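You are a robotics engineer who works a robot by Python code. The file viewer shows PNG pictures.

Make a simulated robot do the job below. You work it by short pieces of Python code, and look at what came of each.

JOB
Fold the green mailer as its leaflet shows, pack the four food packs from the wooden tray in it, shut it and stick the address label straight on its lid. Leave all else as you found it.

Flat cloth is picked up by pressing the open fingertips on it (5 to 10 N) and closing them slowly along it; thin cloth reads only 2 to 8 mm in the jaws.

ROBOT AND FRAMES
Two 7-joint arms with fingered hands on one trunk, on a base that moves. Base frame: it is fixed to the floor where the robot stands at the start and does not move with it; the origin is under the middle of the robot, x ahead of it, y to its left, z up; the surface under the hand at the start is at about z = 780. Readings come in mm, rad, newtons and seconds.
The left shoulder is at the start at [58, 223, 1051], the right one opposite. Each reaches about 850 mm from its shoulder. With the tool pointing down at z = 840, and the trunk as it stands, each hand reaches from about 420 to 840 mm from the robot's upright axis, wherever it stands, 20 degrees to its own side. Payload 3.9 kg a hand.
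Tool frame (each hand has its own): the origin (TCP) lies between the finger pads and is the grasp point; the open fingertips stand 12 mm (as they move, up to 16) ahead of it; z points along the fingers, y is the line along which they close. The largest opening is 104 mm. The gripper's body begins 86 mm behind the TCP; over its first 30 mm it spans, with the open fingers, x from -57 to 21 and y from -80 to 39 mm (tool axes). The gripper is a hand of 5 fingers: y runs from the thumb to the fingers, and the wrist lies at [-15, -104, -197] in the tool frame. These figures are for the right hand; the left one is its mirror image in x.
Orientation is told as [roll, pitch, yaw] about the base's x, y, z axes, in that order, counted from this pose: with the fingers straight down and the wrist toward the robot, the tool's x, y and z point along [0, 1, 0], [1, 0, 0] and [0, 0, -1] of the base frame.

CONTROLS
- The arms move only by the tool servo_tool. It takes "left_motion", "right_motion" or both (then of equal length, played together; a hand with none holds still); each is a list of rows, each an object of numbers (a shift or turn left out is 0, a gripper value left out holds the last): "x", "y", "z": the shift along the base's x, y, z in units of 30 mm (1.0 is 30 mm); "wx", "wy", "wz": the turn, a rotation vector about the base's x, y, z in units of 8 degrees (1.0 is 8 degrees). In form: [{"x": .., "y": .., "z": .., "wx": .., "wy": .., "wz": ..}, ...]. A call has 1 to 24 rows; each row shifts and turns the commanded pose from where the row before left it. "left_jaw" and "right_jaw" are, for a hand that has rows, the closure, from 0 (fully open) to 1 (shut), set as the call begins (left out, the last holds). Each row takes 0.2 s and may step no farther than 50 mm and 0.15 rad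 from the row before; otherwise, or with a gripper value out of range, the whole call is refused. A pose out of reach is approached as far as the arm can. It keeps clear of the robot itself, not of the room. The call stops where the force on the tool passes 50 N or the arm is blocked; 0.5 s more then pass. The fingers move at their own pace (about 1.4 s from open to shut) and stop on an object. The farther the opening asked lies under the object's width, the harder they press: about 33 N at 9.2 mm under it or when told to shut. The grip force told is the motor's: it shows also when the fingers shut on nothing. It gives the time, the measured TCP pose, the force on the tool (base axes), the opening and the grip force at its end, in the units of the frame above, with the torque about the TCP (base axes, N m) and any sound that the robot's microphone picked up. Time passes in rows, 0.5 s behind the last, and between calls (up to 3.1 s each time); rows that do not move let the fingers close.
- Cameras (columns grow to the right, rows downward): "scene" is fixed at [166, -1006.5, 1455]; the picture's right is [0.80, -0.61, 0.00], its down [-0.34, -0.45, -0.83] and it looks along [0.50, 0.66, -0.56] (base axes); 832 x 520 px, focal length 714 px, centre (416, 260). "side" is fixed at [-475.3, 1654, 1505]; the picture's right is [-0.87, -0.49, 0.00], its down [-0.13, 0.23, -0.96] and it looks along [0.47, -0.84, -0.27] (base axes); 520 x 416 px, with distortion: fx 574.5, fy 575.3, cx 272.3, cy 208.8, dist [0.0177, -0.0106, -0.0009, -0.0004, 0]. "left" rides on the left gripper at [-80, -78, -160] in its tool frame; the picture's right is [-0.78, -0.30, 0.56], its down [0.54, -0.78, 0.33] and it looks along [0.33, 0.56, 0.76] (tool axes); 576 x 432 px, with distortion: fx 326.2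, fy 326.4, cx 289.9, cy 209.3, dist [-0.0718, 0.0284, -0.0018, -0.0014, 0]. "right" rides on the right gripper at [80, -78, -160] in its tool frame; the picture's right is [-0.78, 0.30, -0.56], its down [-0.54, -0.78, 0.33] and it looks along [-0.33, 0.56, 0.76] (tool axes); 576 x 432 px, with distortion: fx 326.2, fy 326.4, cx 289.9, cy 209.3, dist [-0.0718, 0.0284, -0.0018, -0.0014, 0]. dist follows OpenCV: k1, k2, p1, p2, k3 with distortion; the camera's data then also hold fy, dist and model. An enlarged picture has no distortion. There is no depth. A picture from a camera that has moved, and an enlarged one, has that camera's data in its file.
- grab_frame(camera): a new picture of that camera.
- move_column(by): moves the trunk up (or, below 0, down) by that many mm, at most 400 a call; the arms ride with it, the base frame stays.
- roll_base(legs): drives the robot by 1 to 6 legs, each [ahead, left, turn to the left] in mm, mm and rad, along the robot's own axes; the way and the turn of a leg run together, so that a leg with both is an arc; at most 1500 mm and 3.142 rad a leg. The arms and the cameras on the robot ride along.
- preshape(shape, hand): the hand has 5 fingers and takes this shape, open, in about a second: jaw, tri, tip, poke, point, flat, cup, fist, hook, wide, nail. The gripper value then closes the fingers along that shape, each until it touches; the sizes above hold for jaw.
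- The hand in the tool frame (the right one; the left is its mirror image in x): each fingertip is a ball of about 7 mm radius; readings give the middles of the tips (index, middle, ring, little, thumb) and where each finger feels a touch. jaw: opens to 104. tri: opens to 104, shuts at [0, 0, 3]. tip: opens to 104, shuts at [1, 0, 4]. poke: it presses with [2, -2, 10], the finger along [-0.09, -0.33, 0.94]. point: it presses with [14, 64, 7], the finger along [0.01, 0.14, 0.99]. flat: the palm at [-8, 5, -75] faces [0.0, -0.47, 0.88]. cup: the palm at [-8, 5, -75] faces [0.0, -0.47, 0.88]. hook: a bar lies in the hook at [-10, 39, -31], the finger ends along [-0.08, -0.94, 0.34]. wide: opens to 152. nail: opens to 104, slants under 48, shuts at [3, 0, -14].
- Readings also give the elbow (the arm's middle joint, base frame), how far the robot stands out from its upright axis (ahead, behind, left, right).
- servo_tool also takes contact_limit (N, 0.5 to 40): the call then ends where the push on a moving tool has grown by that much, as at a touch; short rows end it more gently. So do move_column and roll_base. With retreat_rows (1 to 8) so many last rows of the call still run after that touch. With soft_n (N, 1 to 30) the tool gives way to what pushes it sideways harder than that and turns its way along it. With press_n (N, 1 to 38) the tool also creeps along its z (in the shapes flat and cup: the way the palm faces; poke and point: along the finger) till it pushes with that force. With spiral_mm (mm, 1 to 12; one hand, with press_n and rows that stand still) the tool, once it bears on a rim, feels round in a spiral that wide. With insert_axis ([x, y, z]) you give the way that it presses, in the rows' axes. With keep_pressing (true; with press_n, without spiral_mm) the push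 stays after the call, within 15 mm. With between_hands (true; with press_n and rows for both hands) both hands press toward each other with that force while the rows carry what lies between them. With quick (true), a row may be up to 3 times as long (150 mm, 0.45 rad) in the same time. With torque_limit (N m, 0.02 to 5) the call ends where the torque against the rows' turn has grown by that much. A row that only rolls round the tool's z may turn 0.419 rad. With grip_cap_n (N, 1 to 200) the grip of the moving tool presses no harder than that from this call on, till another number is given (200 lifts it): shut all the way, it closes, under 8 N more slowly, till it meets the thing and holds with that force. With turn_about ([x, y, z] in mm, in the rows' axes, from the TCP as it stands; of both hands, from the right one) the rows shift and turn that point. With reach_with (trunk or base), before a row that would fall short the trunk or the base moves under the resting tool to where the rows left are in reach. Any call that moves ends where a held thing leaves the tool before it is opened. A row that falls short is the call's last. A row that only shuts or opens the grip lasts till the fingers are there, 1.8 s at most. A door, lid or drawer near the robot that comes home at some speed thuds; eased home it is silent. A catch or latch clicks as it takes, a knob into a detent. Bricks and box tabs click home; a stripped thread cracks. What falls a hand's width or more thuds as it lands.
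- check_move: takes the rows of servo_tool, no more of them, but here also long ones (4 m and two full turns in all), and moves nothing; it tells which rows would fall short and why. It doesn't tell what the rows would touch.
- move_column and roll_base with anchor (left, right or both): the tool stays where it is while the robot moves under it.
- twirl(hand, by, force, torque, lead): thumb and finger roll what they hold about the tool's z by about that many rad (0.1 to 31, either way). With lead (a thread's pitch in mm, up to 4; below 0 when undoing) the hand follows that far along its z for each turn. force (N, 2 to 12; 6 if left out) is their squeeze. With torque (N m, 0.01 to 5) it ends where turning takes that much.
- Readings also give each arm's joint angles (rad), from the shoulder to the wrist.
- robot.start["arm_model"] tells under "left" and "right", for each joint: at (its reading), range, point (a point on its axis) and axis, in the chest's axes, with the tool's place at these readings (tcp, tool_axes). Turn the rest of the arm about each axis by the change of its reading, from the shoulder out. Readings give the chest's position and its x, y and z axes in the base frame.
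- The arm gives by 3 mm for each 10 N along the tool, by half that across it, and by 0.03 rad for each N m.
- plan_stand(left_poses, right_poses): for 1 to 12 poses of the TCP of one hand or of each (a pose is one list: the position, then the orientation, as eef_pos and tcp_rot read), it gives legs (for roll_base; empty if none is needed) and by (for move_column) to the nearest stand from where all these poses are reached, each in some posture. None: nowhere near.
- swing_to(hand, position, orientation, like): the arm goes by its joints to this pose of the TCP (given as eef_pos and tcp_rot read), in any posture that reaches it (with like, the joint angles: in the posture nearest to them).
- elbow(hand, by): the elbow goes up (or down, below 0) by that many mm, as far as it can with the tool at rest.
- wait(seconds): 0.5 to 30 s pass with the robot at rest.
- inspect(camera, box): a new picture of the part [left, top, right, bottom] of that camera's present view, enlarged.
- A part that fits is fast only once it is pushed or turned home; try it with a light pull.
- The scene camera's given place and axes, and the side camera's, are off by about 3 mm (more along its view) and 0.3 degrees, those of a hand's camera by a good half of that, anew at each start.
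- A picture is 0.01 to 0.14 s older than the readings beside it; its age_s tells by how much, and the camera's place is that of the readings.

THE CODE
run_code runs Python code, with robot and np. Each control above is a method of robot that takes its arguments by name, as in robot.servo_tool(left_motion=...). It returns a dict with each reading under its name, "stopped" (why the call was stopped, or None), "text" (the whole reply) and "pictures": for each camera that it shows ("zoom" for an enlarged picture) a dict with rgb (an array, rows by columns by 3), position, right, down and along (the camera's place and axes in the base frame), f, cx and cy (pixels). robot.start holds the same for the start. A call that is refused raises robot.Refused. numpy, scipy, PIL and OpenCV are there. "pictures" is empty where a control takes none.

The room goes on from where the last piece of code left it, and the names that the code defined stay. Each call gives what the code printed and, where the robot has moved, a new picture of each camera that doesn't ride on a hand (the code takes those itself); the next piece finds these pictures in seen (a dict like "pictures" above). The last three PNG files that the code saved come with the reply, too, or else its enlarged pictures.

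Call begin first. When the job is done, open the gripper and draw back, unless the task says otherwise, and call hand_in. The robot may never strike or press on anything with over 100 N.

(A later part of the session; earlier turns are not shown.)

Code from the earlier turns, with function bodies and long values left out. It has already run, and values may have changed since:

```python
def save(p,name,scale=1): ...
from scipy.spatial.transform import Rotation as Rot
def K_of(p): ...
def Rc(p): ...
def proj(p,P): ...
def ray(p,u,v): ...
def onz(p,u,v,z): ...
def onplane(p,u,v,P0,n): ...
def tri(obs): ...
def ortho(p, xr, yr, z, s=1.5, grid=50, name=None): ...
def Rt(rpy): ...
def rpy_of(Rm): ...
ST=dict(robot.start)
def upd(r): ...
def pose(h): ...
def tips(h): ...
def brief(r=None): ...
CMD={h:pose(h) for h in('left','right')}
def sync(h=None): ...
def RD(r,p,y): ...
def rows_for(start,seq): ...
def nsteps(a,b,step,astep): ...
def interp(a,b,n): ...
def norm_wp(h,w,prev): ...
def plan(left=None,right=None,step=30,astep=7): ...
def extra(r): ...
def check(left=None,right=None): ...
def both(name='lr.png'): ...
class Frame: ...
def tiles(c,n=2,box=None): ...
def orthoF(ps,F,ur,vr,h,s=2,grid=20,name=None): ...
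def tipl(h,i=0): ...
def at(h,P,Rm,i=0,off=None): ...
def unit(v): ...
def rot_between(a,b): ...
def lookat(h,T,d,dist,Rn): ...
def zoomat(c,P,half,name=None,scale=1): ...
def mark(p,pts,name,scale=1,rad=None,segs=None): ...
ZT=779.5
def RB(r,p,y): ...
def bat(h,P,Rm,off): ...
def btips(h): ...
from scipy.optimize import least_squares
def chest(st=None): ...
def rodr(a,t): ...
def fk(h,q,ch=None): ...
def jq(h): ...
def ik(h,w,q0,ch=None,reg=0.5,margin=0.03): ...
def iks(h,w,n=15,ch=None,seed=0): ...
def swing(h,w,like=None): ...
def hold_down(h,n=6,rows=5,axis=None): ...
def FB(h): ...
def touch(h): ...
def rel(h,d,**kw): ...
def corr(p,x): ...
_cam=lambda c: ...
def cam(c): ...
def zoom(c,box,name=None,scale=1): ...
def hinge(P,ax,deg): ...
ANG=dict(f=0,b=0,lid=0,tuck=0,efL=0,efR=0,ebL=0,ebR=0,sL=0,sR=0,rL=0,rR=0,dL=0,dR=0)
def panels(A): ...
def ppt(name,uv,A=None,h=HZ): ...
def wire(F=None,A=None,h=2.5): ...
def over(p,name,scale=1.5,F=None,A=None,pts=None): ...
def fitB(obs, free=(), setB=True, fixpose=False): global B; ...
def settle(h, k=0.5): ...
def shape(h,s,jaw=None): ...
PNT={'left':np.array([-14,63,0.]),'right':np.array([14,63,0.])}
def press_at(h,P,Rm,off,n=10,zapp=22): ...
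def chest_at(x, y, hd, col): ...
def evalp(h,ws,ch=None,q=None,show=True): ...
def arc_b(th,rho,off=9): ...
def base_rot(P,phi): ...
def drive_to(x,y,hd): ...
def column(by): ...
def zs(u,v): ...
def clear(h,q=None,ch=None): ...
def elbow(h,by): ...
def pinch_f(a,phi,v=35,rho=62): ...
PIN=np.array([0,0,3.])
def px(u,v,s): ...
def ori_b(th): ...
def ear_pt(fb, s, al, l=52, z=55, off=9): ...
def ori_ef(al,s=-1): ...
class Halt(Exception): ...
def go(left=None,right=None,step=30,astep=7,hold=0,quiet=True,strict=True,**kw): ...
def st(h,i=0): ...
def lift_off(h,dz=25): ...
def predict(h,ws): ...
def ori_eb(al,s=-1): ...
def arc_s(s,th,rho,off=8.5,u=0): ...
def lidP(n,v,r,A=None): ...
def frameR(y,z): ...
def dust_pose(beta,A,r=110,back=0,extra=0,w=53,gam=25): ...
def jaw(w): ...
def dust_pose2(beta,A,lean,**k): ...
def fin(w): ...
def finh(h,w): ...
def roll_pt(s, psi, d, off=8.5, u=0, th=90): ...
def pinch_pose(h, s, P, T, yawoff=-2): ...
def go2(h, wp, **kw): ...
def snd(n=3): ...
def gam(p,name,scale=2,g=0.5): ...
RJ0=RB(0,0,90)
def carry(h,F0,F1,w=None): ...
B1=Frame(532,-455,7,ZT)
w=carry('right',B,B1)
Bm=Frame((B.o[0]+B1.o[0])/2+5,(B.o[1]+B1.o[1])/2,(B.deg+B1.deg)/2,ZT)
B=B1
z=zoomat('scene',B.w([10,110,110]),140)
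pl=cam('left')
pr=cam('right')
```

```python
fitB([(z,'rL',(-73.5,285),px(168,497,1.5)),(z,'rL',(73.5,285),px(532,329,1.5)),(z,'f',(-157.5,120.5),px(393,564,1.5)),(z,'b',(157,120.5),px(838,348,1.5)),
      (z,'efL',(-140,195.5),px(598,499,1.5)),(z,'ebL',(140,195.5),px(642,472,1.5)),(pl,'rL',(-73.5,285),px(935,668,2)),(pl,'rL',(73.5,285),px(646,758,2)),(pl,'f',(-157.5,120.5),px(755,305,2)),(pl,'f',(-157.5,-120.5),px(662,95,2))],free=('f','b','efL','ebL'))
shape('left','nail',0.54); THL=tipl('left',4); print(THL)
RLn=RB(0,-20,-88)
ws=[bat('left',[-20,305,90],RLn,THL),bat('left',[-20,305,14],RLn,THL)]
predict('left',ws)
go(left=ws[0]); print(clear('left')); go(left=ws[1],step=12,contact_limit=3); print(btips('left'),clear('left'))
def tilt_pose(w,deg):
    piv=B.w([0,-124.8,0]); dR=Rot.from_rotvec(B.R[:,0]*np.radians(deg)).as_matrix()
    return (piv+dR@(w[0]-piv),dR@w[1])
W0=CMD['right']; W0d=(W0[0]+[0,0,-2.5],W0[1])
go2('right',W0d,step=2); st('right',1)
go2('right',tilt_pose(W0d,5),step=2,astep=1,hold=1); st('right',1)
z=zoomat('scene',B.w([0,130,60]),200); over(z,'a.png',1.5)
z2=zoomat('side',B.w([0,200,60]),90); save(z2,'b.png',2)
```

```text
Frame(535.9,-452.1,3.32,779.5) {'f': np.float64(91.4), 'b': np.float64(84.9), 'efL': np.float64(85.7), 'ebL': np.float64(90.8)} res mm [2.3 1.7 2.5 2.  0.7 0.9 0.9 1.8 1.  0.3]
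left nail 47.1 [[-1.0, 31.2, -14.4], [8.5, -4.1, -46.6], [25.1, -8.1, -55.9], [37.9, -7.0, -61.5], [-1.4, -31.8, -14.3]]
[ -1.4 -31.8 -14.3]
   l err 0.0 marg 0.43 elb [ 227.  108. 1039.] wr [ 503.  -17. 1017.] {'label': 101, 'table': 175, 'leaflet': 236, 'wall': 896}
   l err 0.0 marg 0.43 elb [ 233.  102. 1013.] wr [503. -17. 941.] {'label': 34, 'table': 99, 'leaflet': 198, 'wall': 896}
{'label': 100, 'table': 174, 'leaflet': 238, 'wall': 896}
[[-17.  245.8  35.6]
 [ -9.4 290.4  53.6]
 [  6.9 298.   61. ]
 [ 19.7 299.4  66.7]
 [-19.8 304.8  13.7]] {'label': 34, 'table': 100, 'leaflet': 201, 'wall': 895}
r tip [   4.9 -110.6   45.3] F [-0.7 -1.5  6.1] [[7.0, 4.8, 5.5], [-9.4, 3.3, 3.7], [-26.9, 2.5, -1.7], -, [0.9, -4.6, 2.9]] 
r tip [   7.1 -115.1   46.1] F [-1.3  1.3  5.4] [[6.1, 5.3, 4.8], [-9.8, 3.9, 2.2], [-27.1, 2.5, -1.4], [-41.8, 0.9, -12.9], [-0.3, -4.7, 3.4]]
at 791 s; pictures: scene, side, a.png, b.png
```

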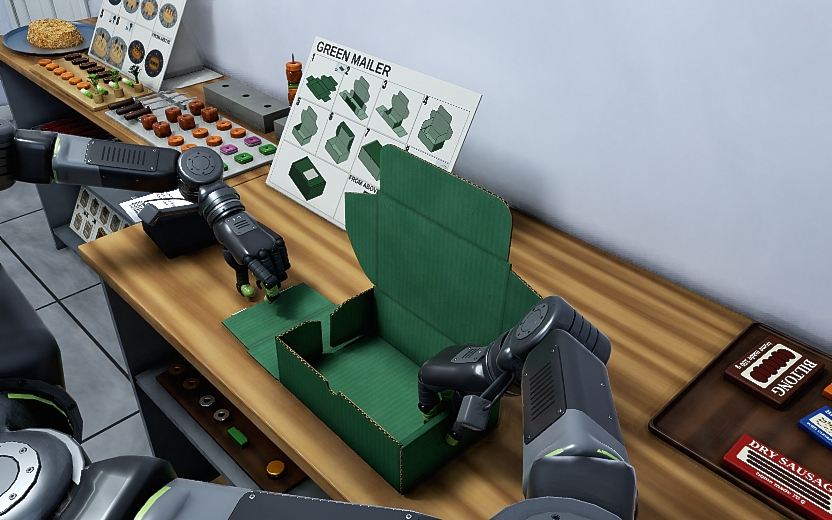

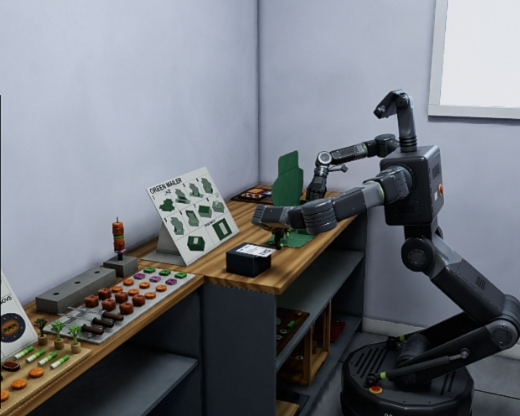

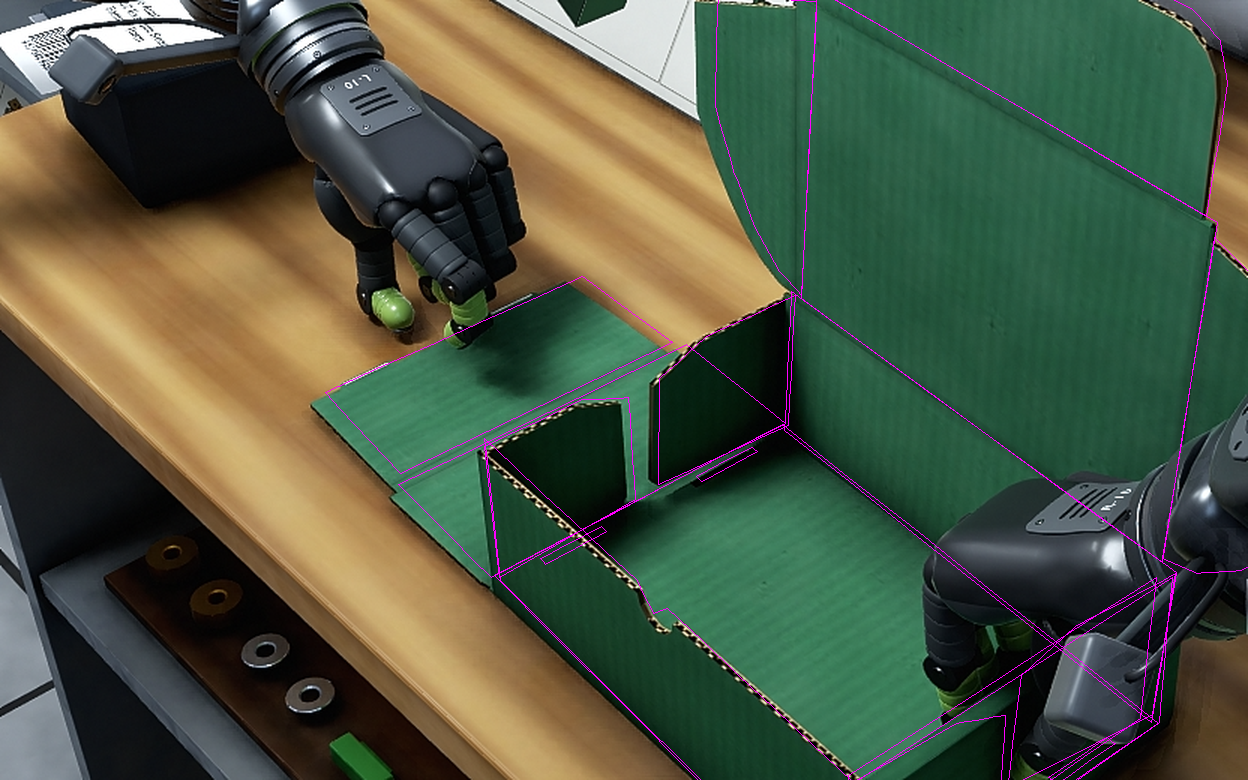

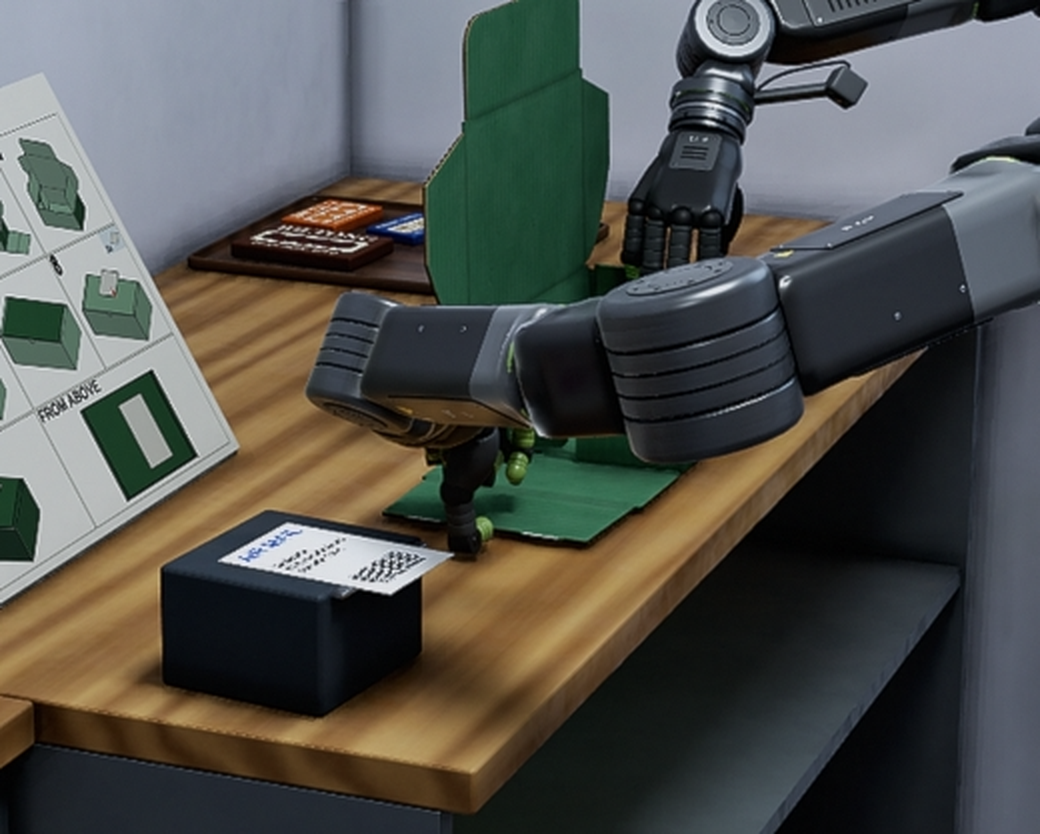

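```python
fitB([(z,'rL',(-73.5,285),px(311,406,1.5)),(z,'rL',(73.5,285),px(568,282,1.5)),(z,'f',(-157.5,120.5),px(480,453,1.5)),(z,'b',(157,120.5),px(788,295,1.5))],free=('f','b'))
go2('right',CMD['right'],hold=3,right_jaw=jaw(36))
RJ0=RB(0,0,90)
go2('right',bat('right',[-8,-120,70],RJ0,PIN),step=10,astep=3)
go2('right',CMD['right'],hold=6,right_jaw=1,grip_cap_n=33); st('right',1)
W0=CMD['right']; W0d=(W0[0]+[0,0,-5],W0[1])
go2('right',W0d,step=2,hold=2); st('right',1)
go2('right',tilt_pose(W0d,5),step=2,astep=1,hold=2); st('right',1)
z=zoomat('scene',B.w([0,130,60]),200); over(z,'a.png',1.5)
z2=zoomat('side',B.w([0,200,60]),90); save(z2,'b.png',2)
```

```text
Frame(535.3,-455.1,5.16,779.5) {'f': np.float64(90.3), 'b': np.float64(83.3)} res mm [0.7 1.1 0.6 0.4]
r tip [   3.  -114.3   65.9] F [-0.2  0.1  0.9] [[5.8, 3.4, 5.6], [-10.1, 2.0, 3.0], [-27.5, -0.1, 1.5], [-42.1, -1.0, -9.9], [0.9, -6.7, 3.0]] 
r tip [   2.8 -115.    65.7] F [-2.2 -0.9 10. ] [[6.2, 3.2, 5.4], [-10.4, 0.8, 2.7], [-27.8, 0.0, -0.1], [-42.0, -1.4, -10.9], [1.2, -6.6, 3.1]] 
r tip [   2.1 -117.5   66.6] F [-1.8  1.5 10.4] [[5.5, 3.0, 4.2], [-10.1, 2.1, 3.6], [-28.3, 0.4, 0.1], [-42.9, -0.1, -10.9], [0.1, -6.7, 3.3]]
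at 801 s; pictures: scene, side, a.png, b.png
```

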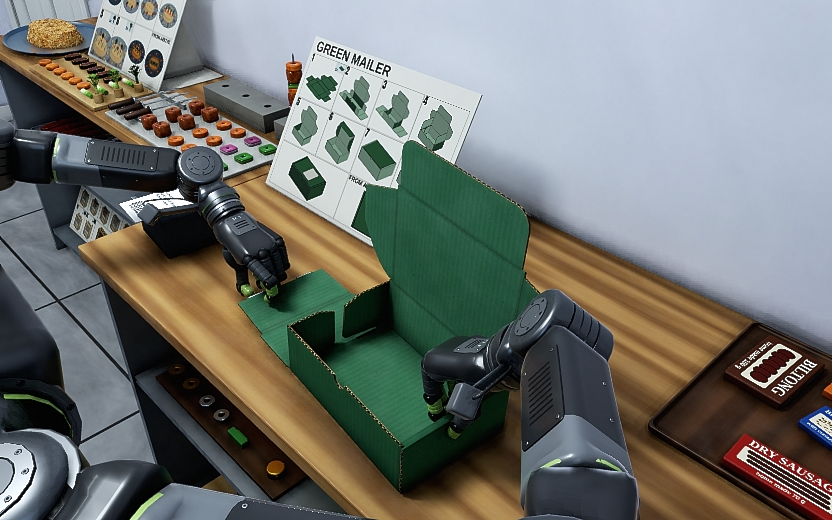

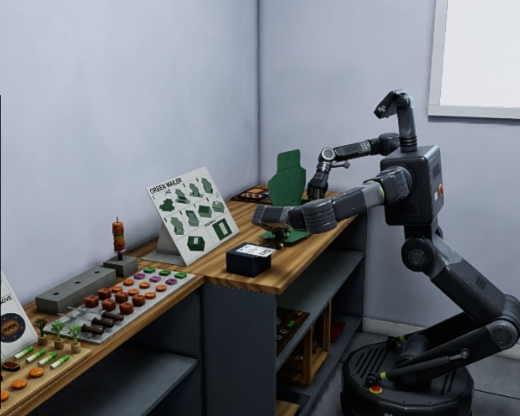

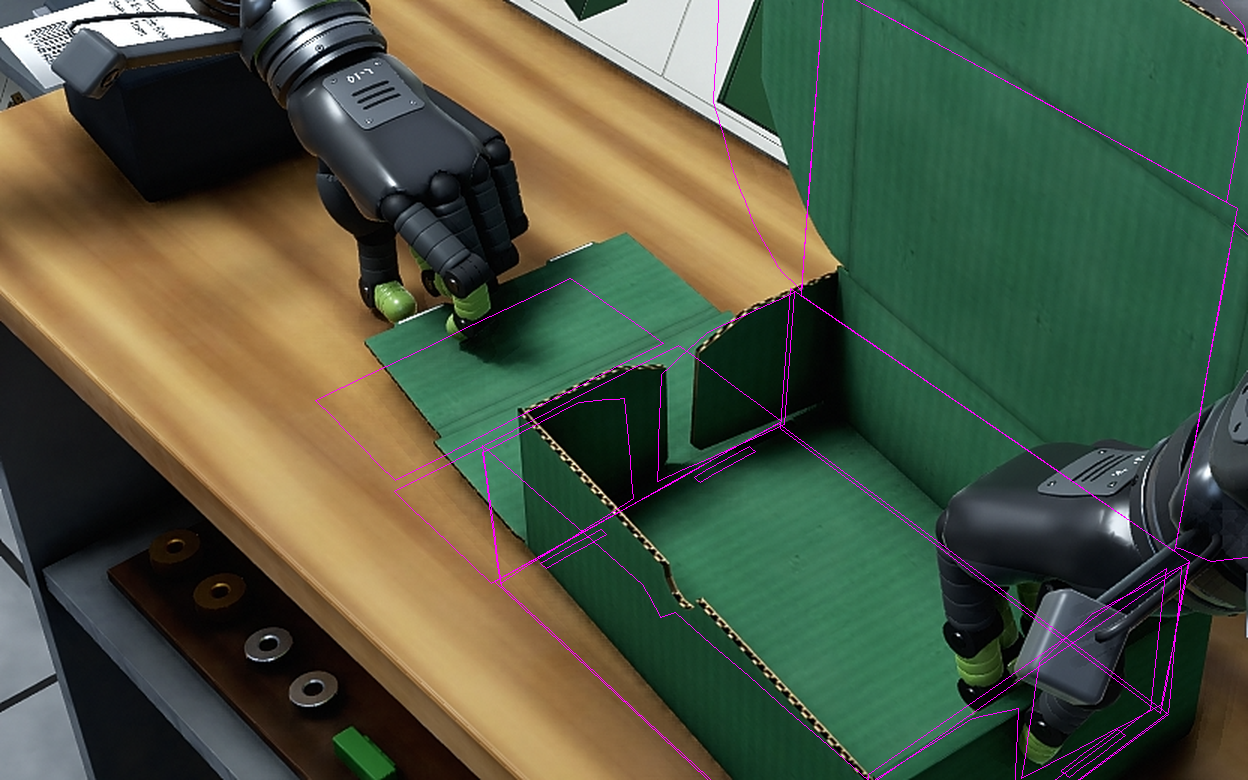

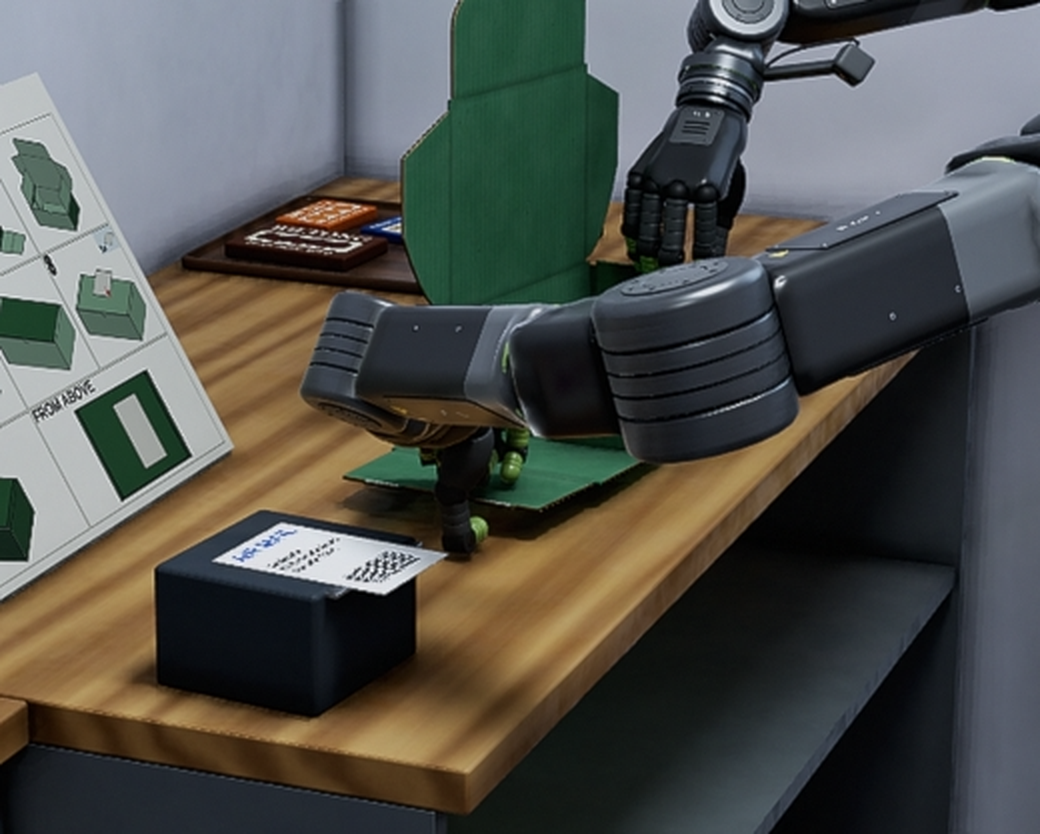

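```python
A1,e1=tri([(z,*px(366,343,1.5)),(z2,*px(541,510,2))]); A2,e2=tri([(z,*px(627,234,1.5)),(z2,*px(345,478,2))])
print(B.l(A1),e1,B.l(A2),e2); print(btips('left')); st('left')
pl=cam('left'); save(pl,'b.png',2)
```

```text
[-44.8 279.1  27.2] [1.6995832797032315, 1.6995832797031463] [101.5 270.2  26.7] [1.8409766647203774, 1.8409766647204913]
[[ -8.5 250.   36.5]
 [  0.6 294.3  54.5]
 [ 17.1 301.4  61.9]
 [ 29.9 302.5  67.6]
 [ -9.4 309.1  14.7]]
l tip [ -8.5 250.   36.5] F [-0.   0.3  0. ]
at 801 s; pictures: b.png
```

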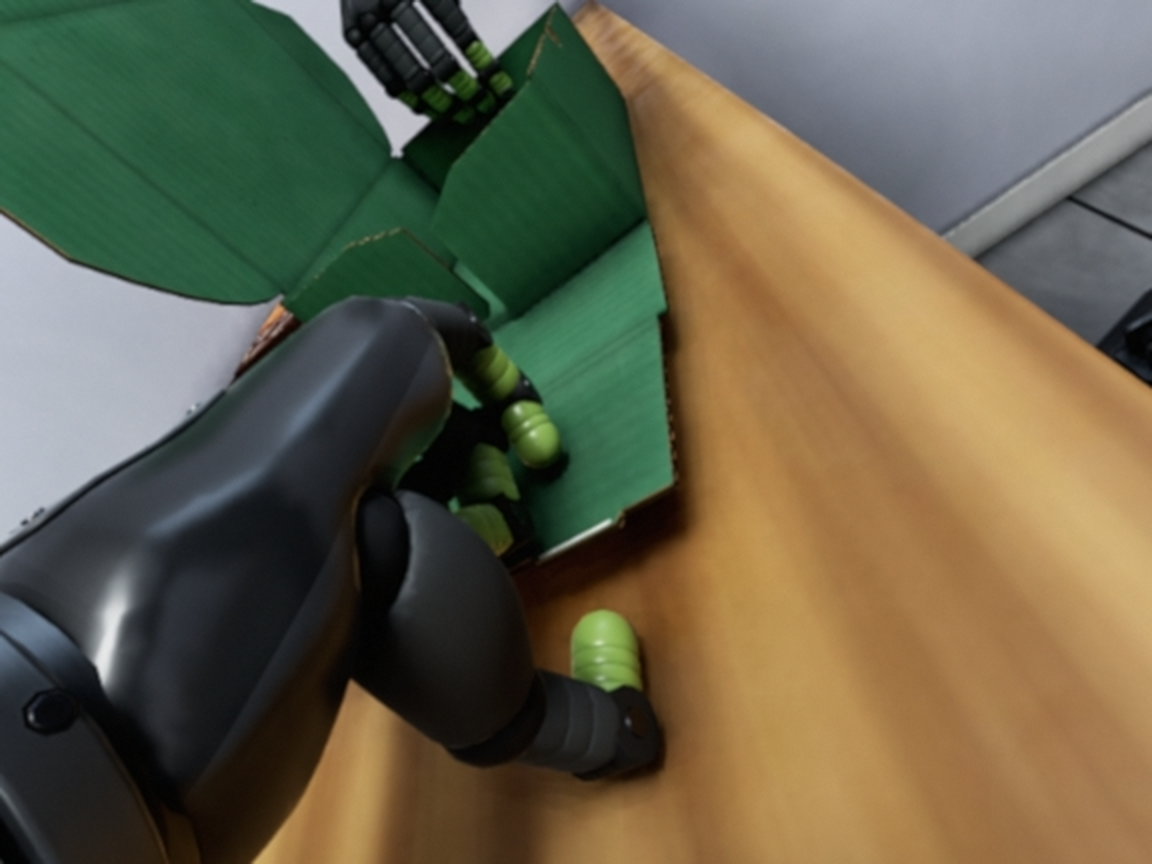

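```python
RLn2=RB(0,-20,-91.5)
go(left=[bat('left',[14,300,13],RLn2,THL),bat('left',[14,267,13.5],RLn2,THL)],step=6,contact_limit=3); print(btips('left')[4]); st('left')
go(left=bat('left',[14,267,18],RLn2,THL),step=3); st('left')
go2('right',W0d,step=2,astep=1,hold=1); go2('right',W0,step=2); st('right',1)
go2('right',W0,hold=3,right_jaw=jaw(36))
go2('right',(W0[0]+[0,0,85],W0[1]),step=15); st('left')
shape('right','point'); 
z=zoomat('scene',B.w([0,100,60]),190); over(z,'a.png',1.5); pl=cam('left'); save(pl,'b.png',2)
```

```text
[ 13.6 267.   14.8]
l tip [ 12.6 207.8  36.4] F [ 0.1 -1.   0.6]  
l tip [ 12.4 208.5  41. ] F [-1.2  0.6 -0.1]  
r tip [   2.6 -114.1   66. ] F [ 0.6 -0.2  1.4] [[6.3, 3.1, 4.9], [-10.1, 1.9, 4.5], [-26.7, 0.1, 0.0], [-43.0, -2.3, -10.5], [-0.1, -7.2, 3.0]] 
l tip [ 12.4 208.5  39.8] F [ 0.6  0.1 -2.1] [-, -, -, -, [-0.5, -28.0, -21.3]] 
right point 0.2 [[13.4, 63.5, 0.3], [-8.5, -7.2, -57.5], [-25.0, -9.0, -62.8], [-37.1, -10.4, -67.5], [17.8, 30.8, -27.0]]
at 813 s; pictures: scene, side, a.png, b.png
```

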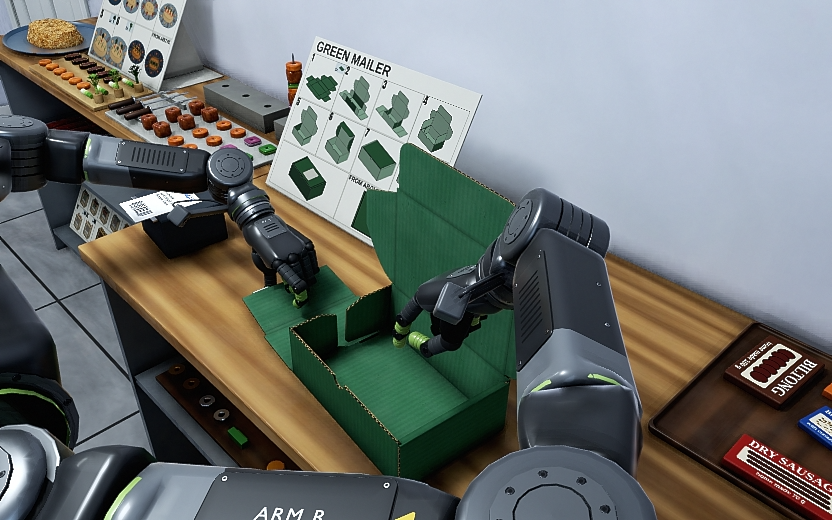

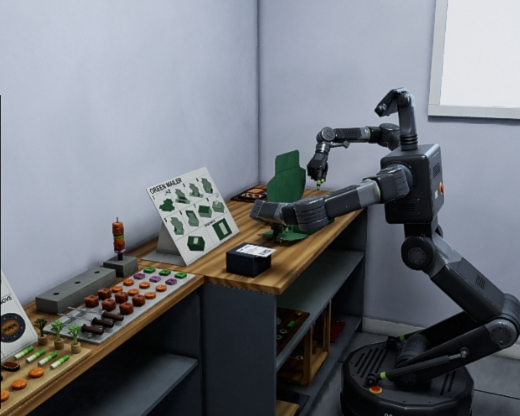

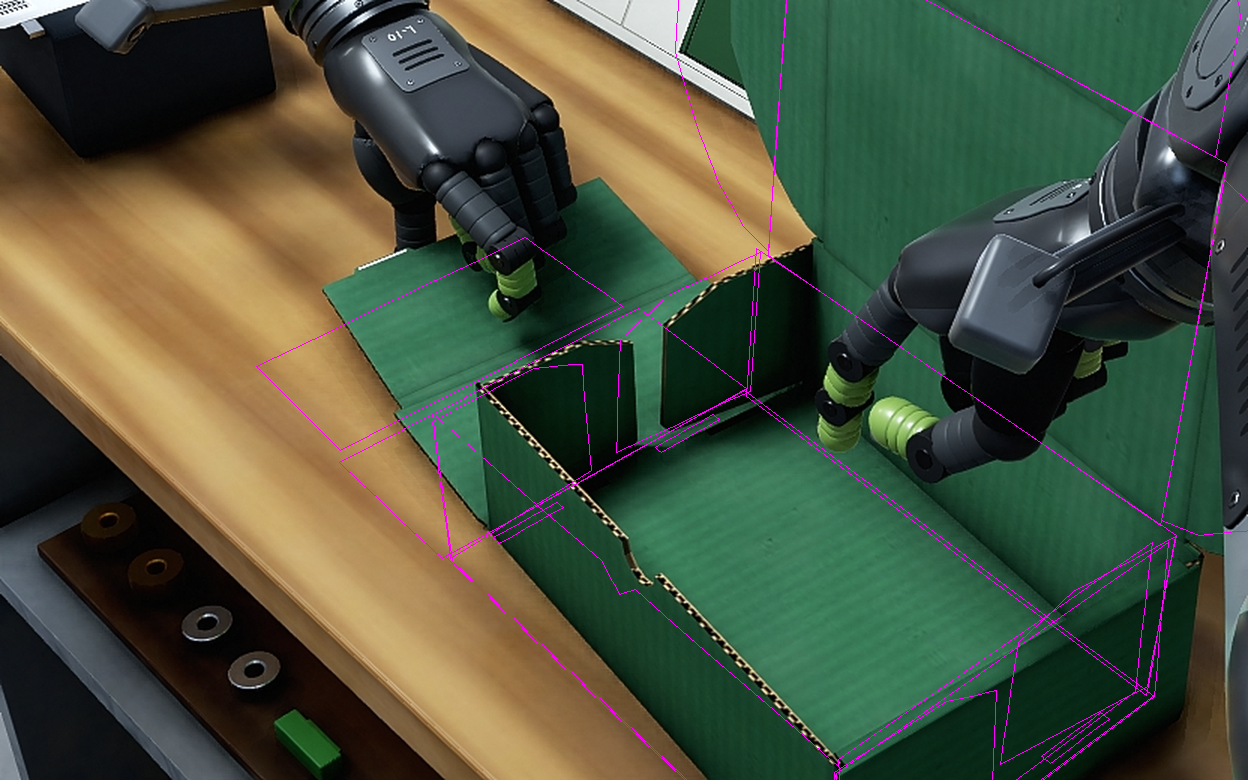

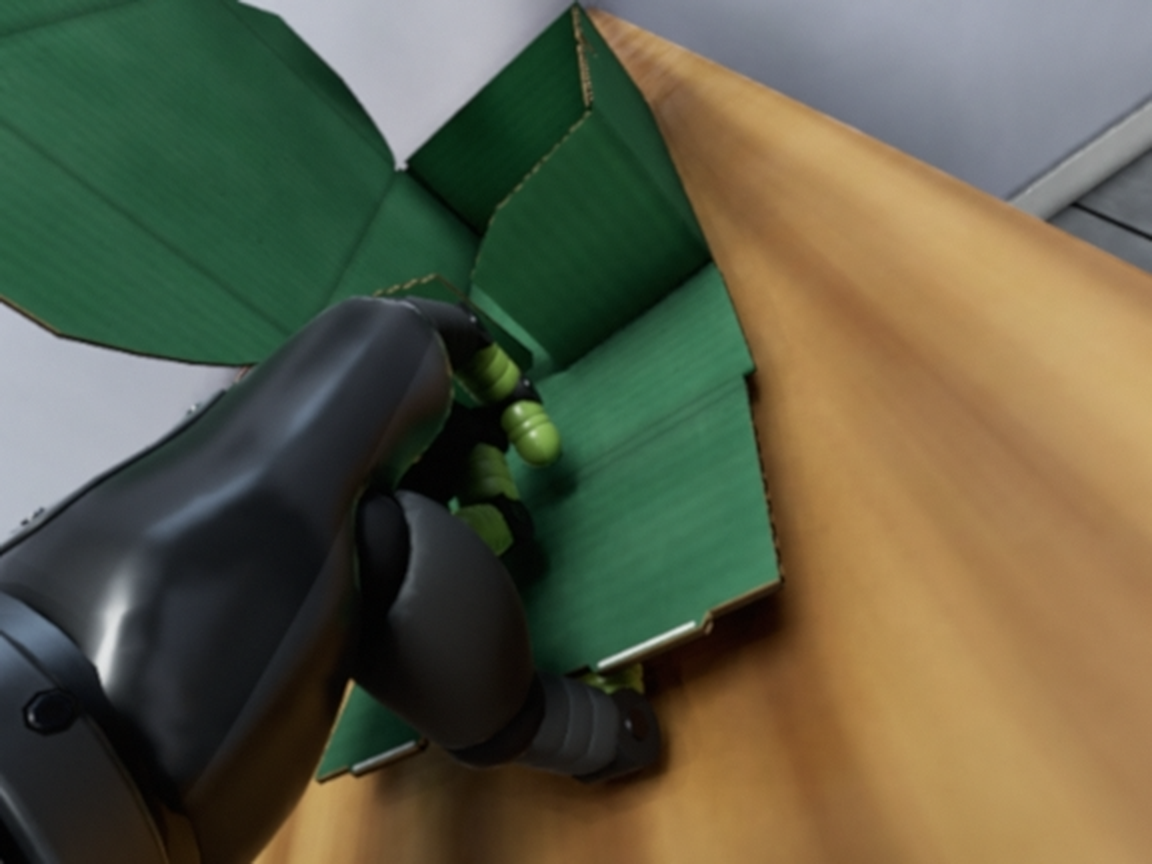

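```python
obs=[(z,'rL',(-73.5,285),px(323,289,1.5)),(z,'rL',(73.5,285),px(600,178,1.5)),(z,'f',(-157.5,120.5),px(479,385,1.5)),(z,'b',(157,120.5),px(816,240,1.5)),(z,'sR',(-80.5,-203),px(843,768,1.5)),(z,'sR',(80.5,-203),px(1200,562,1.5)),
     (pl,'rL',(-73.5,285),px(780,580,2)),(pl,'rL',(73.5,285),px(319,779,2))]
def f_(x):
    F=Frame(x[0],x[1],x[2],ZT); A=dict(ANG); A['b']=x[4]; A['sL']=x[5]; Rt_=Rot.from_euler('x',x[3],degrees=True).as_matrix(); pv=np.array([0,-124.8,0])
    return np.concatenate([(proj(p,F.w(pv+Rt_@(ppt(n,uv,A,2.5)-pv)))[0]-np.array(q))/p['f']*np.linalg.norm(p['position']-B.o) for p,n,uv,q in obs])
s=least_squares(f_,[B.o[0],B.o[1],1,3,85,0]); print(s.x,np.abs(s.fun).max())
B=Frame(*s.x[:3],ZT); ANG['b']=s.x[4]; print(btips('left')[4])
RRq=RB(-14,-5,82)
ws=[bat('right',[-28,-16,120],RRq,PNT['right']),bat('right',[-28,-16,26],RRq,PNT['right'])]
predict('right',ws)
go(right=ws); settle('right')
go(right=bat('right',[-28,-16,3],RRq,PNT['right']),step=3,contact_limit=4); st('right')
hold_down('right',16,rows=8,axis=[0,0,-1]); st('left',4)
z=zoomat('scene',B.w([0,100,60]),190); over(z,'a.png',1.5); pl=cam('left'); save(pl,'b.png',2)
```

```text
[ 549.  -458.3    0.2    0.7   84.7    7.4] 3.0615002046680795
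[-22.4 270.8  18.1]
   r err 0.0 marg 0.38 elb [ 317. -910. 1110.] wr [ 477. -654. 1083.] {'label': 662, 'table': 241, 'leaflet': 506, 'wall': 153}
   r err 0.0 marg 0.42 elb [ 330. -904. 1078.] wr [ 477. -654.  989.] {'label': 639, 'table': 147, 'leaflet': 472, 'wall': 158}
r tip [-28.7 -18.2   9.5] F [0.8 0.8 2. ] [[15.1, 64.1, 6.2], -, -, -, [8.6, -33.6, -77.5]] stopped in row 8 (right hand): the force on the tool changed
hold right [-27.5 -14.2   8.1] [-0.5, 0.13, 13.31] left_mean force: [0.1, 0.08, -0.41] | left_touch: [-, -, -, -, [-0.8, -27.9, -21.2]] | right_mean force: [-0.5, 0.13, 13.31] | right_still pressing with: 16 | right_touch: [[18.1, 67.7, 5.1], -, -, -, [7.1, -34.4, -82.1]]
l tip [-23.2 270.8  17.9] F [ 0.1  0.1 -0.4] [-, -, -, -, [-0.8, -27.9, -21.2]]
at 819 s; pictures: scene, side, a.png, b.png
```

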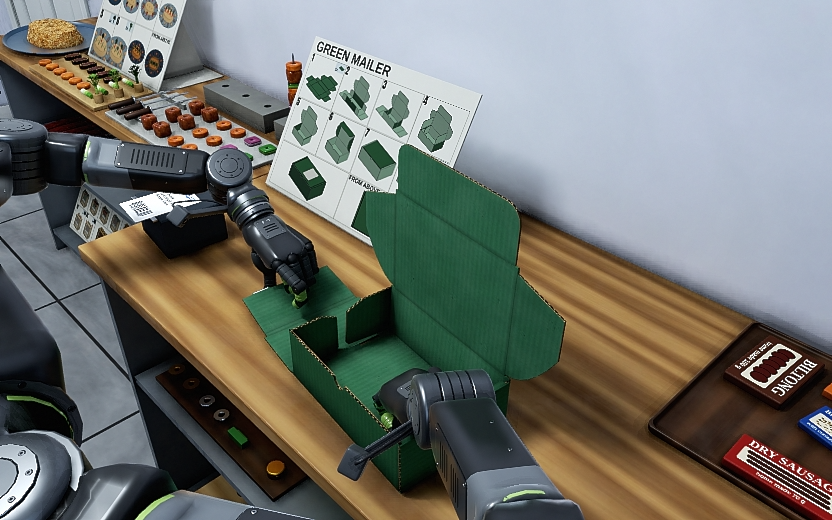

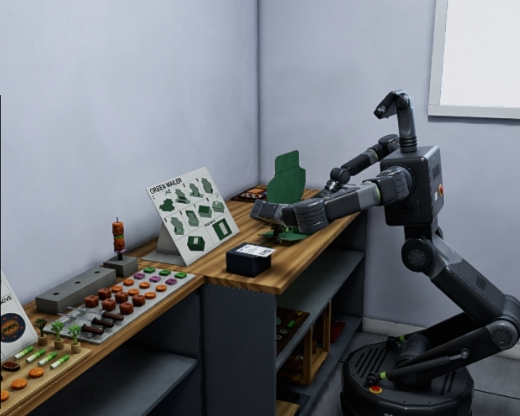

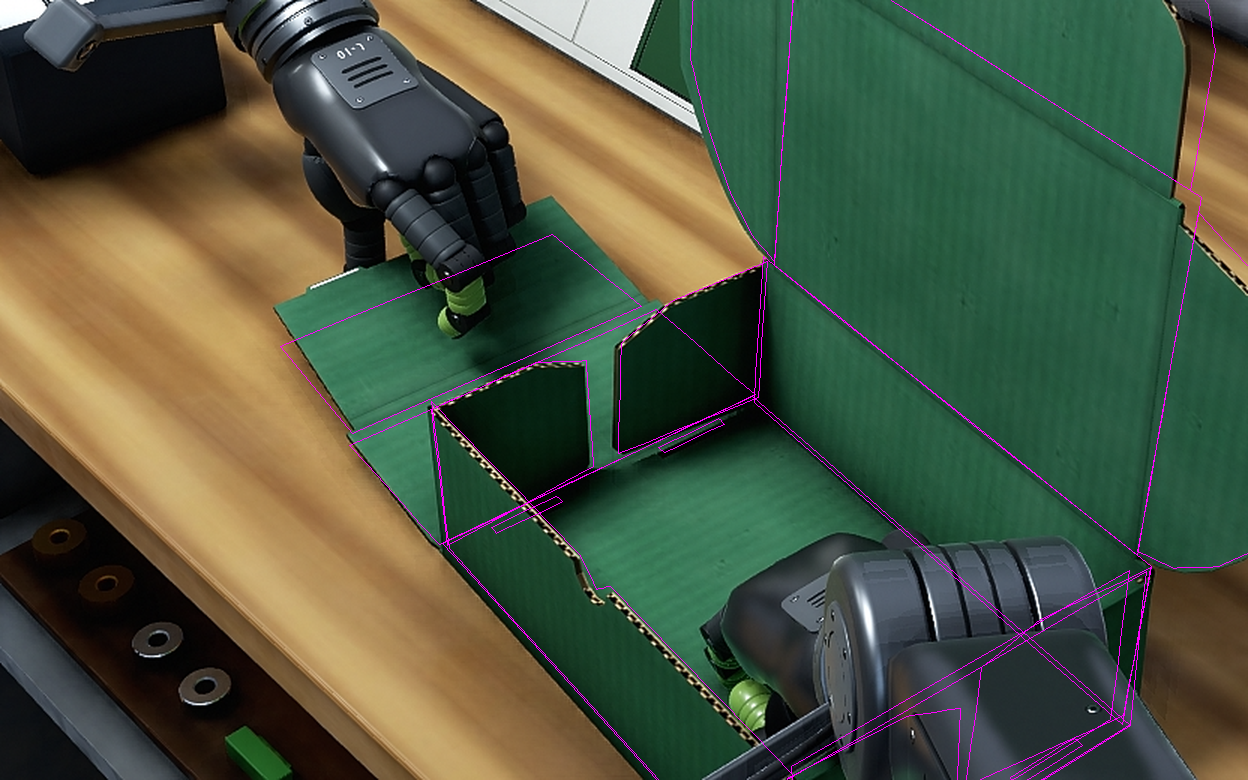

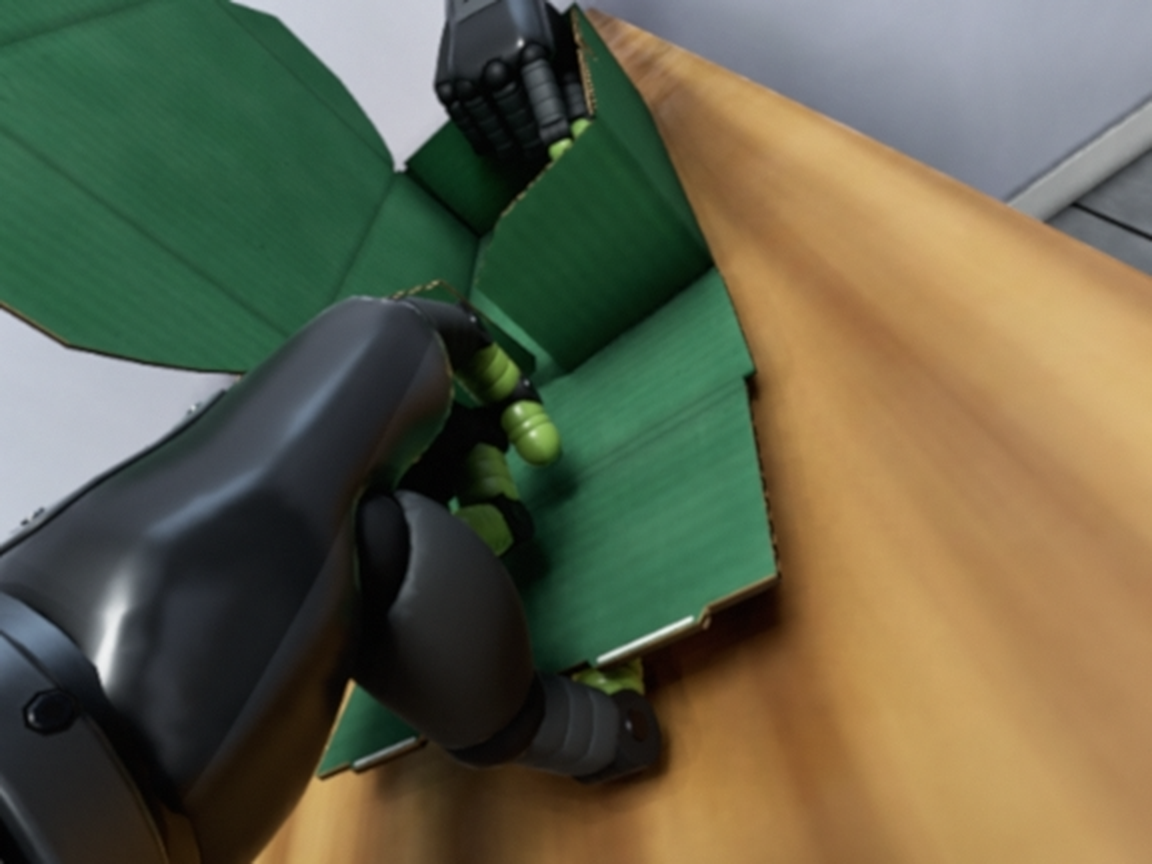

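```python
RRq=RB(-14,4,82)
lift_off('right',5)
go2('right',bat('right',[-28,-14,15],RRq,PNT['right']),step=5,astep=3); settle('right')
go(right=bat('right',[-28,-14,3],RRq,PNT['right']),step=3,contact_limit=4); st('right')
hold_down('right',16,rows=8,axis=[0,0,-1])
ANG['lid']=3
for th,pt in ((20,-22),(35,-24),(50,-25),(62,-25)):
    r=go2('left',bat('left',arc_s(1,th,147,u=-20),RB(0,pt,-88),THL),step=8,contact_limit=6); print(th,end=' '); st('left',4)
    if r['stopped']: break
ANG['sL']=th; st('right')
z=zoomat('scene',B.w([0,100,100]),170); over(z,'a.png',1.5); both()
```

```text
r tip [-27.1 -14.9  11.3] F [-0.4 -0.2  0.2]  stopped in row 3 (right hand): the force on the tool changed
hold right [-27.6 -14.1  10.5] [-1.84, -5.16, 13.67] left_mean force: [0.43, 0.17, -0.42] | left_touch: [-, -, -, -, [-1.5, -27.1, -21.3]] | right_mean force: [-1.84, -5.16, 13.67] | right_still pressing with: 16 | right_touch: [[18.1, 66.9, 4.7], -, -, -, -]
20 l tip [-19.5 264.1  41.1] F [-0.6  0.6 -1.1] [-, -, -, -, [-1.1, -26.9, -18.8]] 
35 l tip [-19.8 249.6  76.2] F [-0.4  0.  -1.3] [-, -, -, -, [-0.5, -25.7, -17.2]] 
50 l tip [-19.1 223.8 109.7] F [-0.1  1.  -0.8] [-, -, -, -, [-1.0, -24.1, -14.7]] 
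62 l tip [-20.8 200.2 127.1] F [ 0.3  0.4 -1.2] [-, -, -, -, [-0.4, -25.0, -14.1]] 
r tip [-27.3  -9.6   9.3] F [-1.   4.2 17.3] [[17.2, 66.5, 4.7], -, -, -, -]
at 832 s; pictures: scene, side, a.png, lr.png
```

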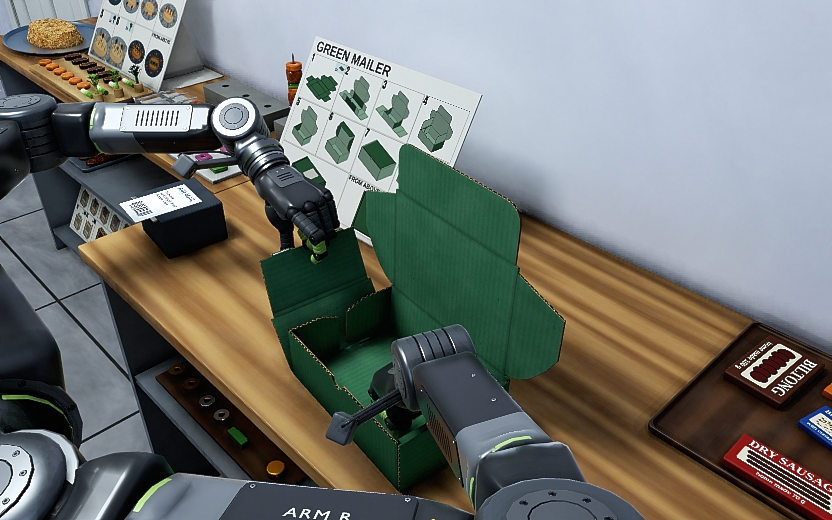

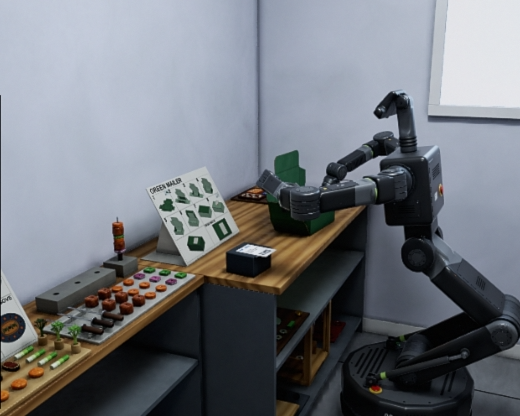

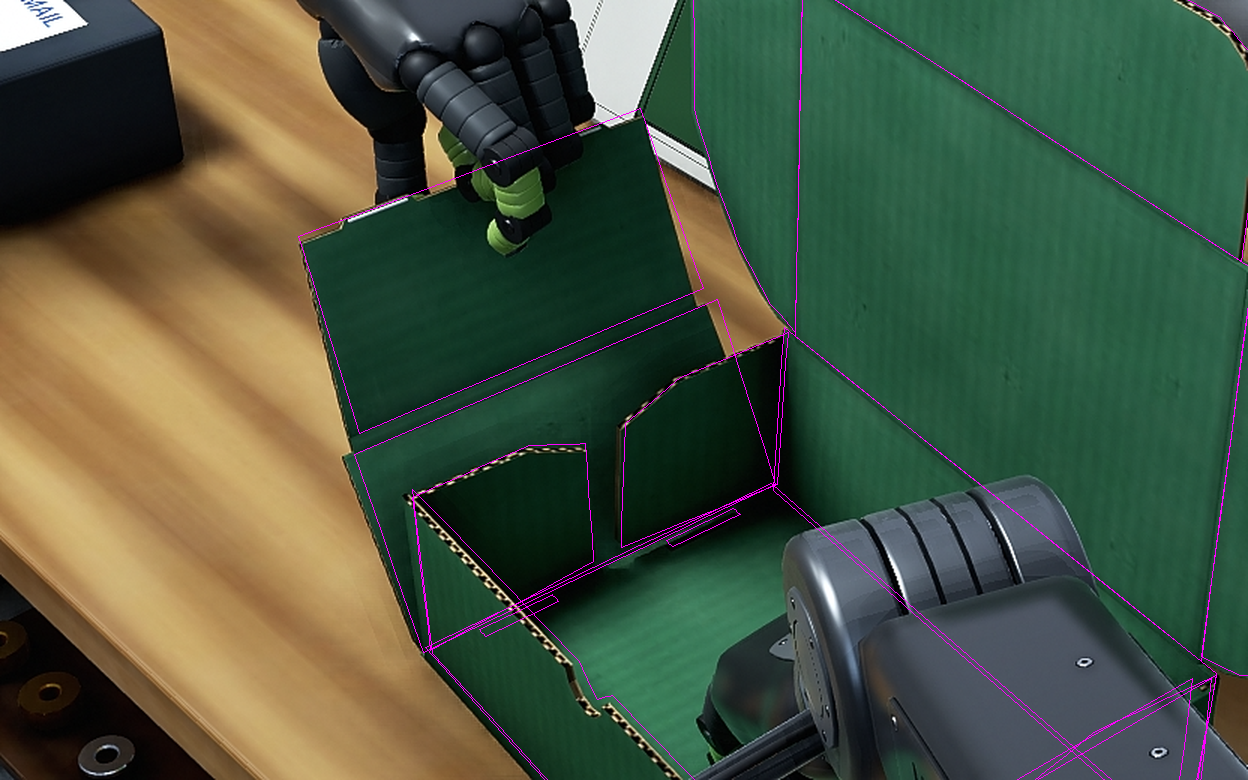

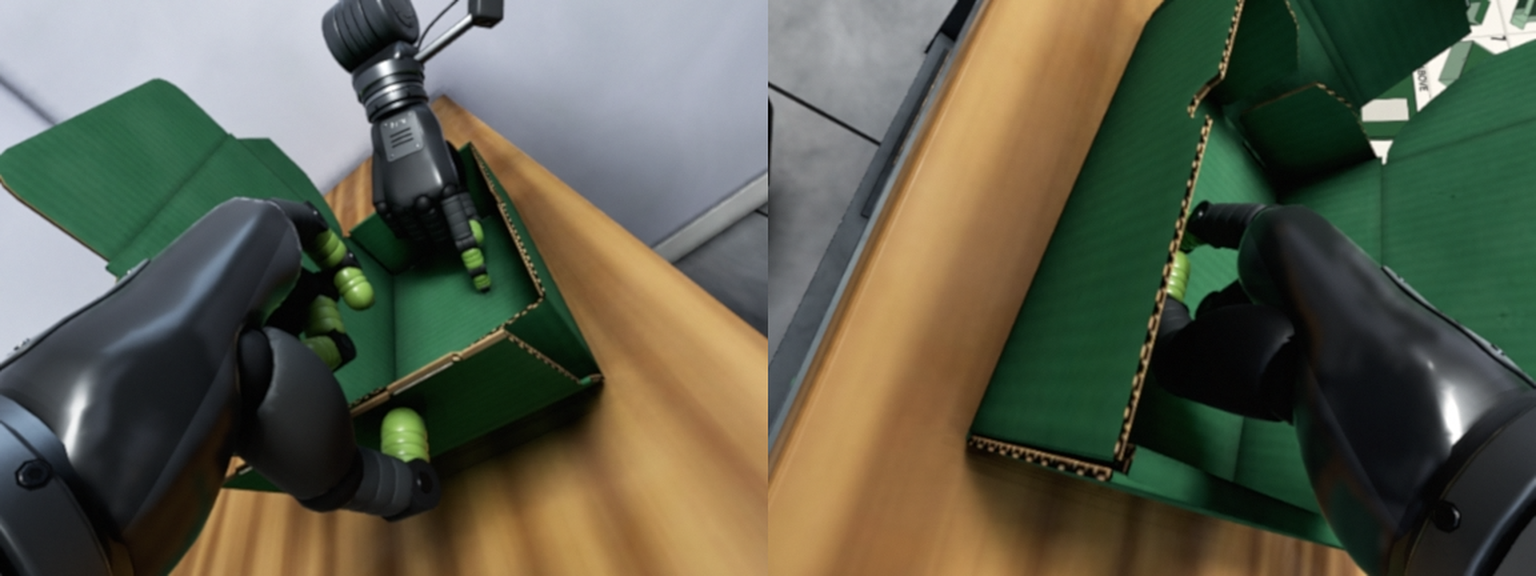

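```python
for th,pt in ((74,-25),(86,-22),(97,-20)):
    r=go2('left',bat('left',arc_s(1,th,145,u=-20),RB(0,pt,-88),THL),step=8,contact_limit=6); print(th,end=' '); st('left',4)
    if r['stopped']: break
ANG['sL']=90; ANG['rL']=14; st('right')
z=zoomat('scene',B.w([0,100,100]),170); over(z,'a.png',1.5); both()
```

```text
74 l tip [-18.5 172.4 137.6] F [-0.7  0.7 -0.8] [-, -, -, -, [0.0, -26.2, -9.5]] 
86 l tip [-20.7 140.8 145.8] F [0.4 0.5 0. ] [-, -, -, -, [2.4, -25.4, -6.1]] 
97 l tip [-20.2 114.7 146.5] F [0.7 1.4 1.2] [-, -, -, -, [2.2, -26.8, -5.4]] 
r tip [-27.3  -9.2  10.1] F [-0.8  3.5 15.9] [[18.4, 68.1, 4.7], -, -, -, -]
at 838 s; pictures: scene, side, a.png, lr.png
```

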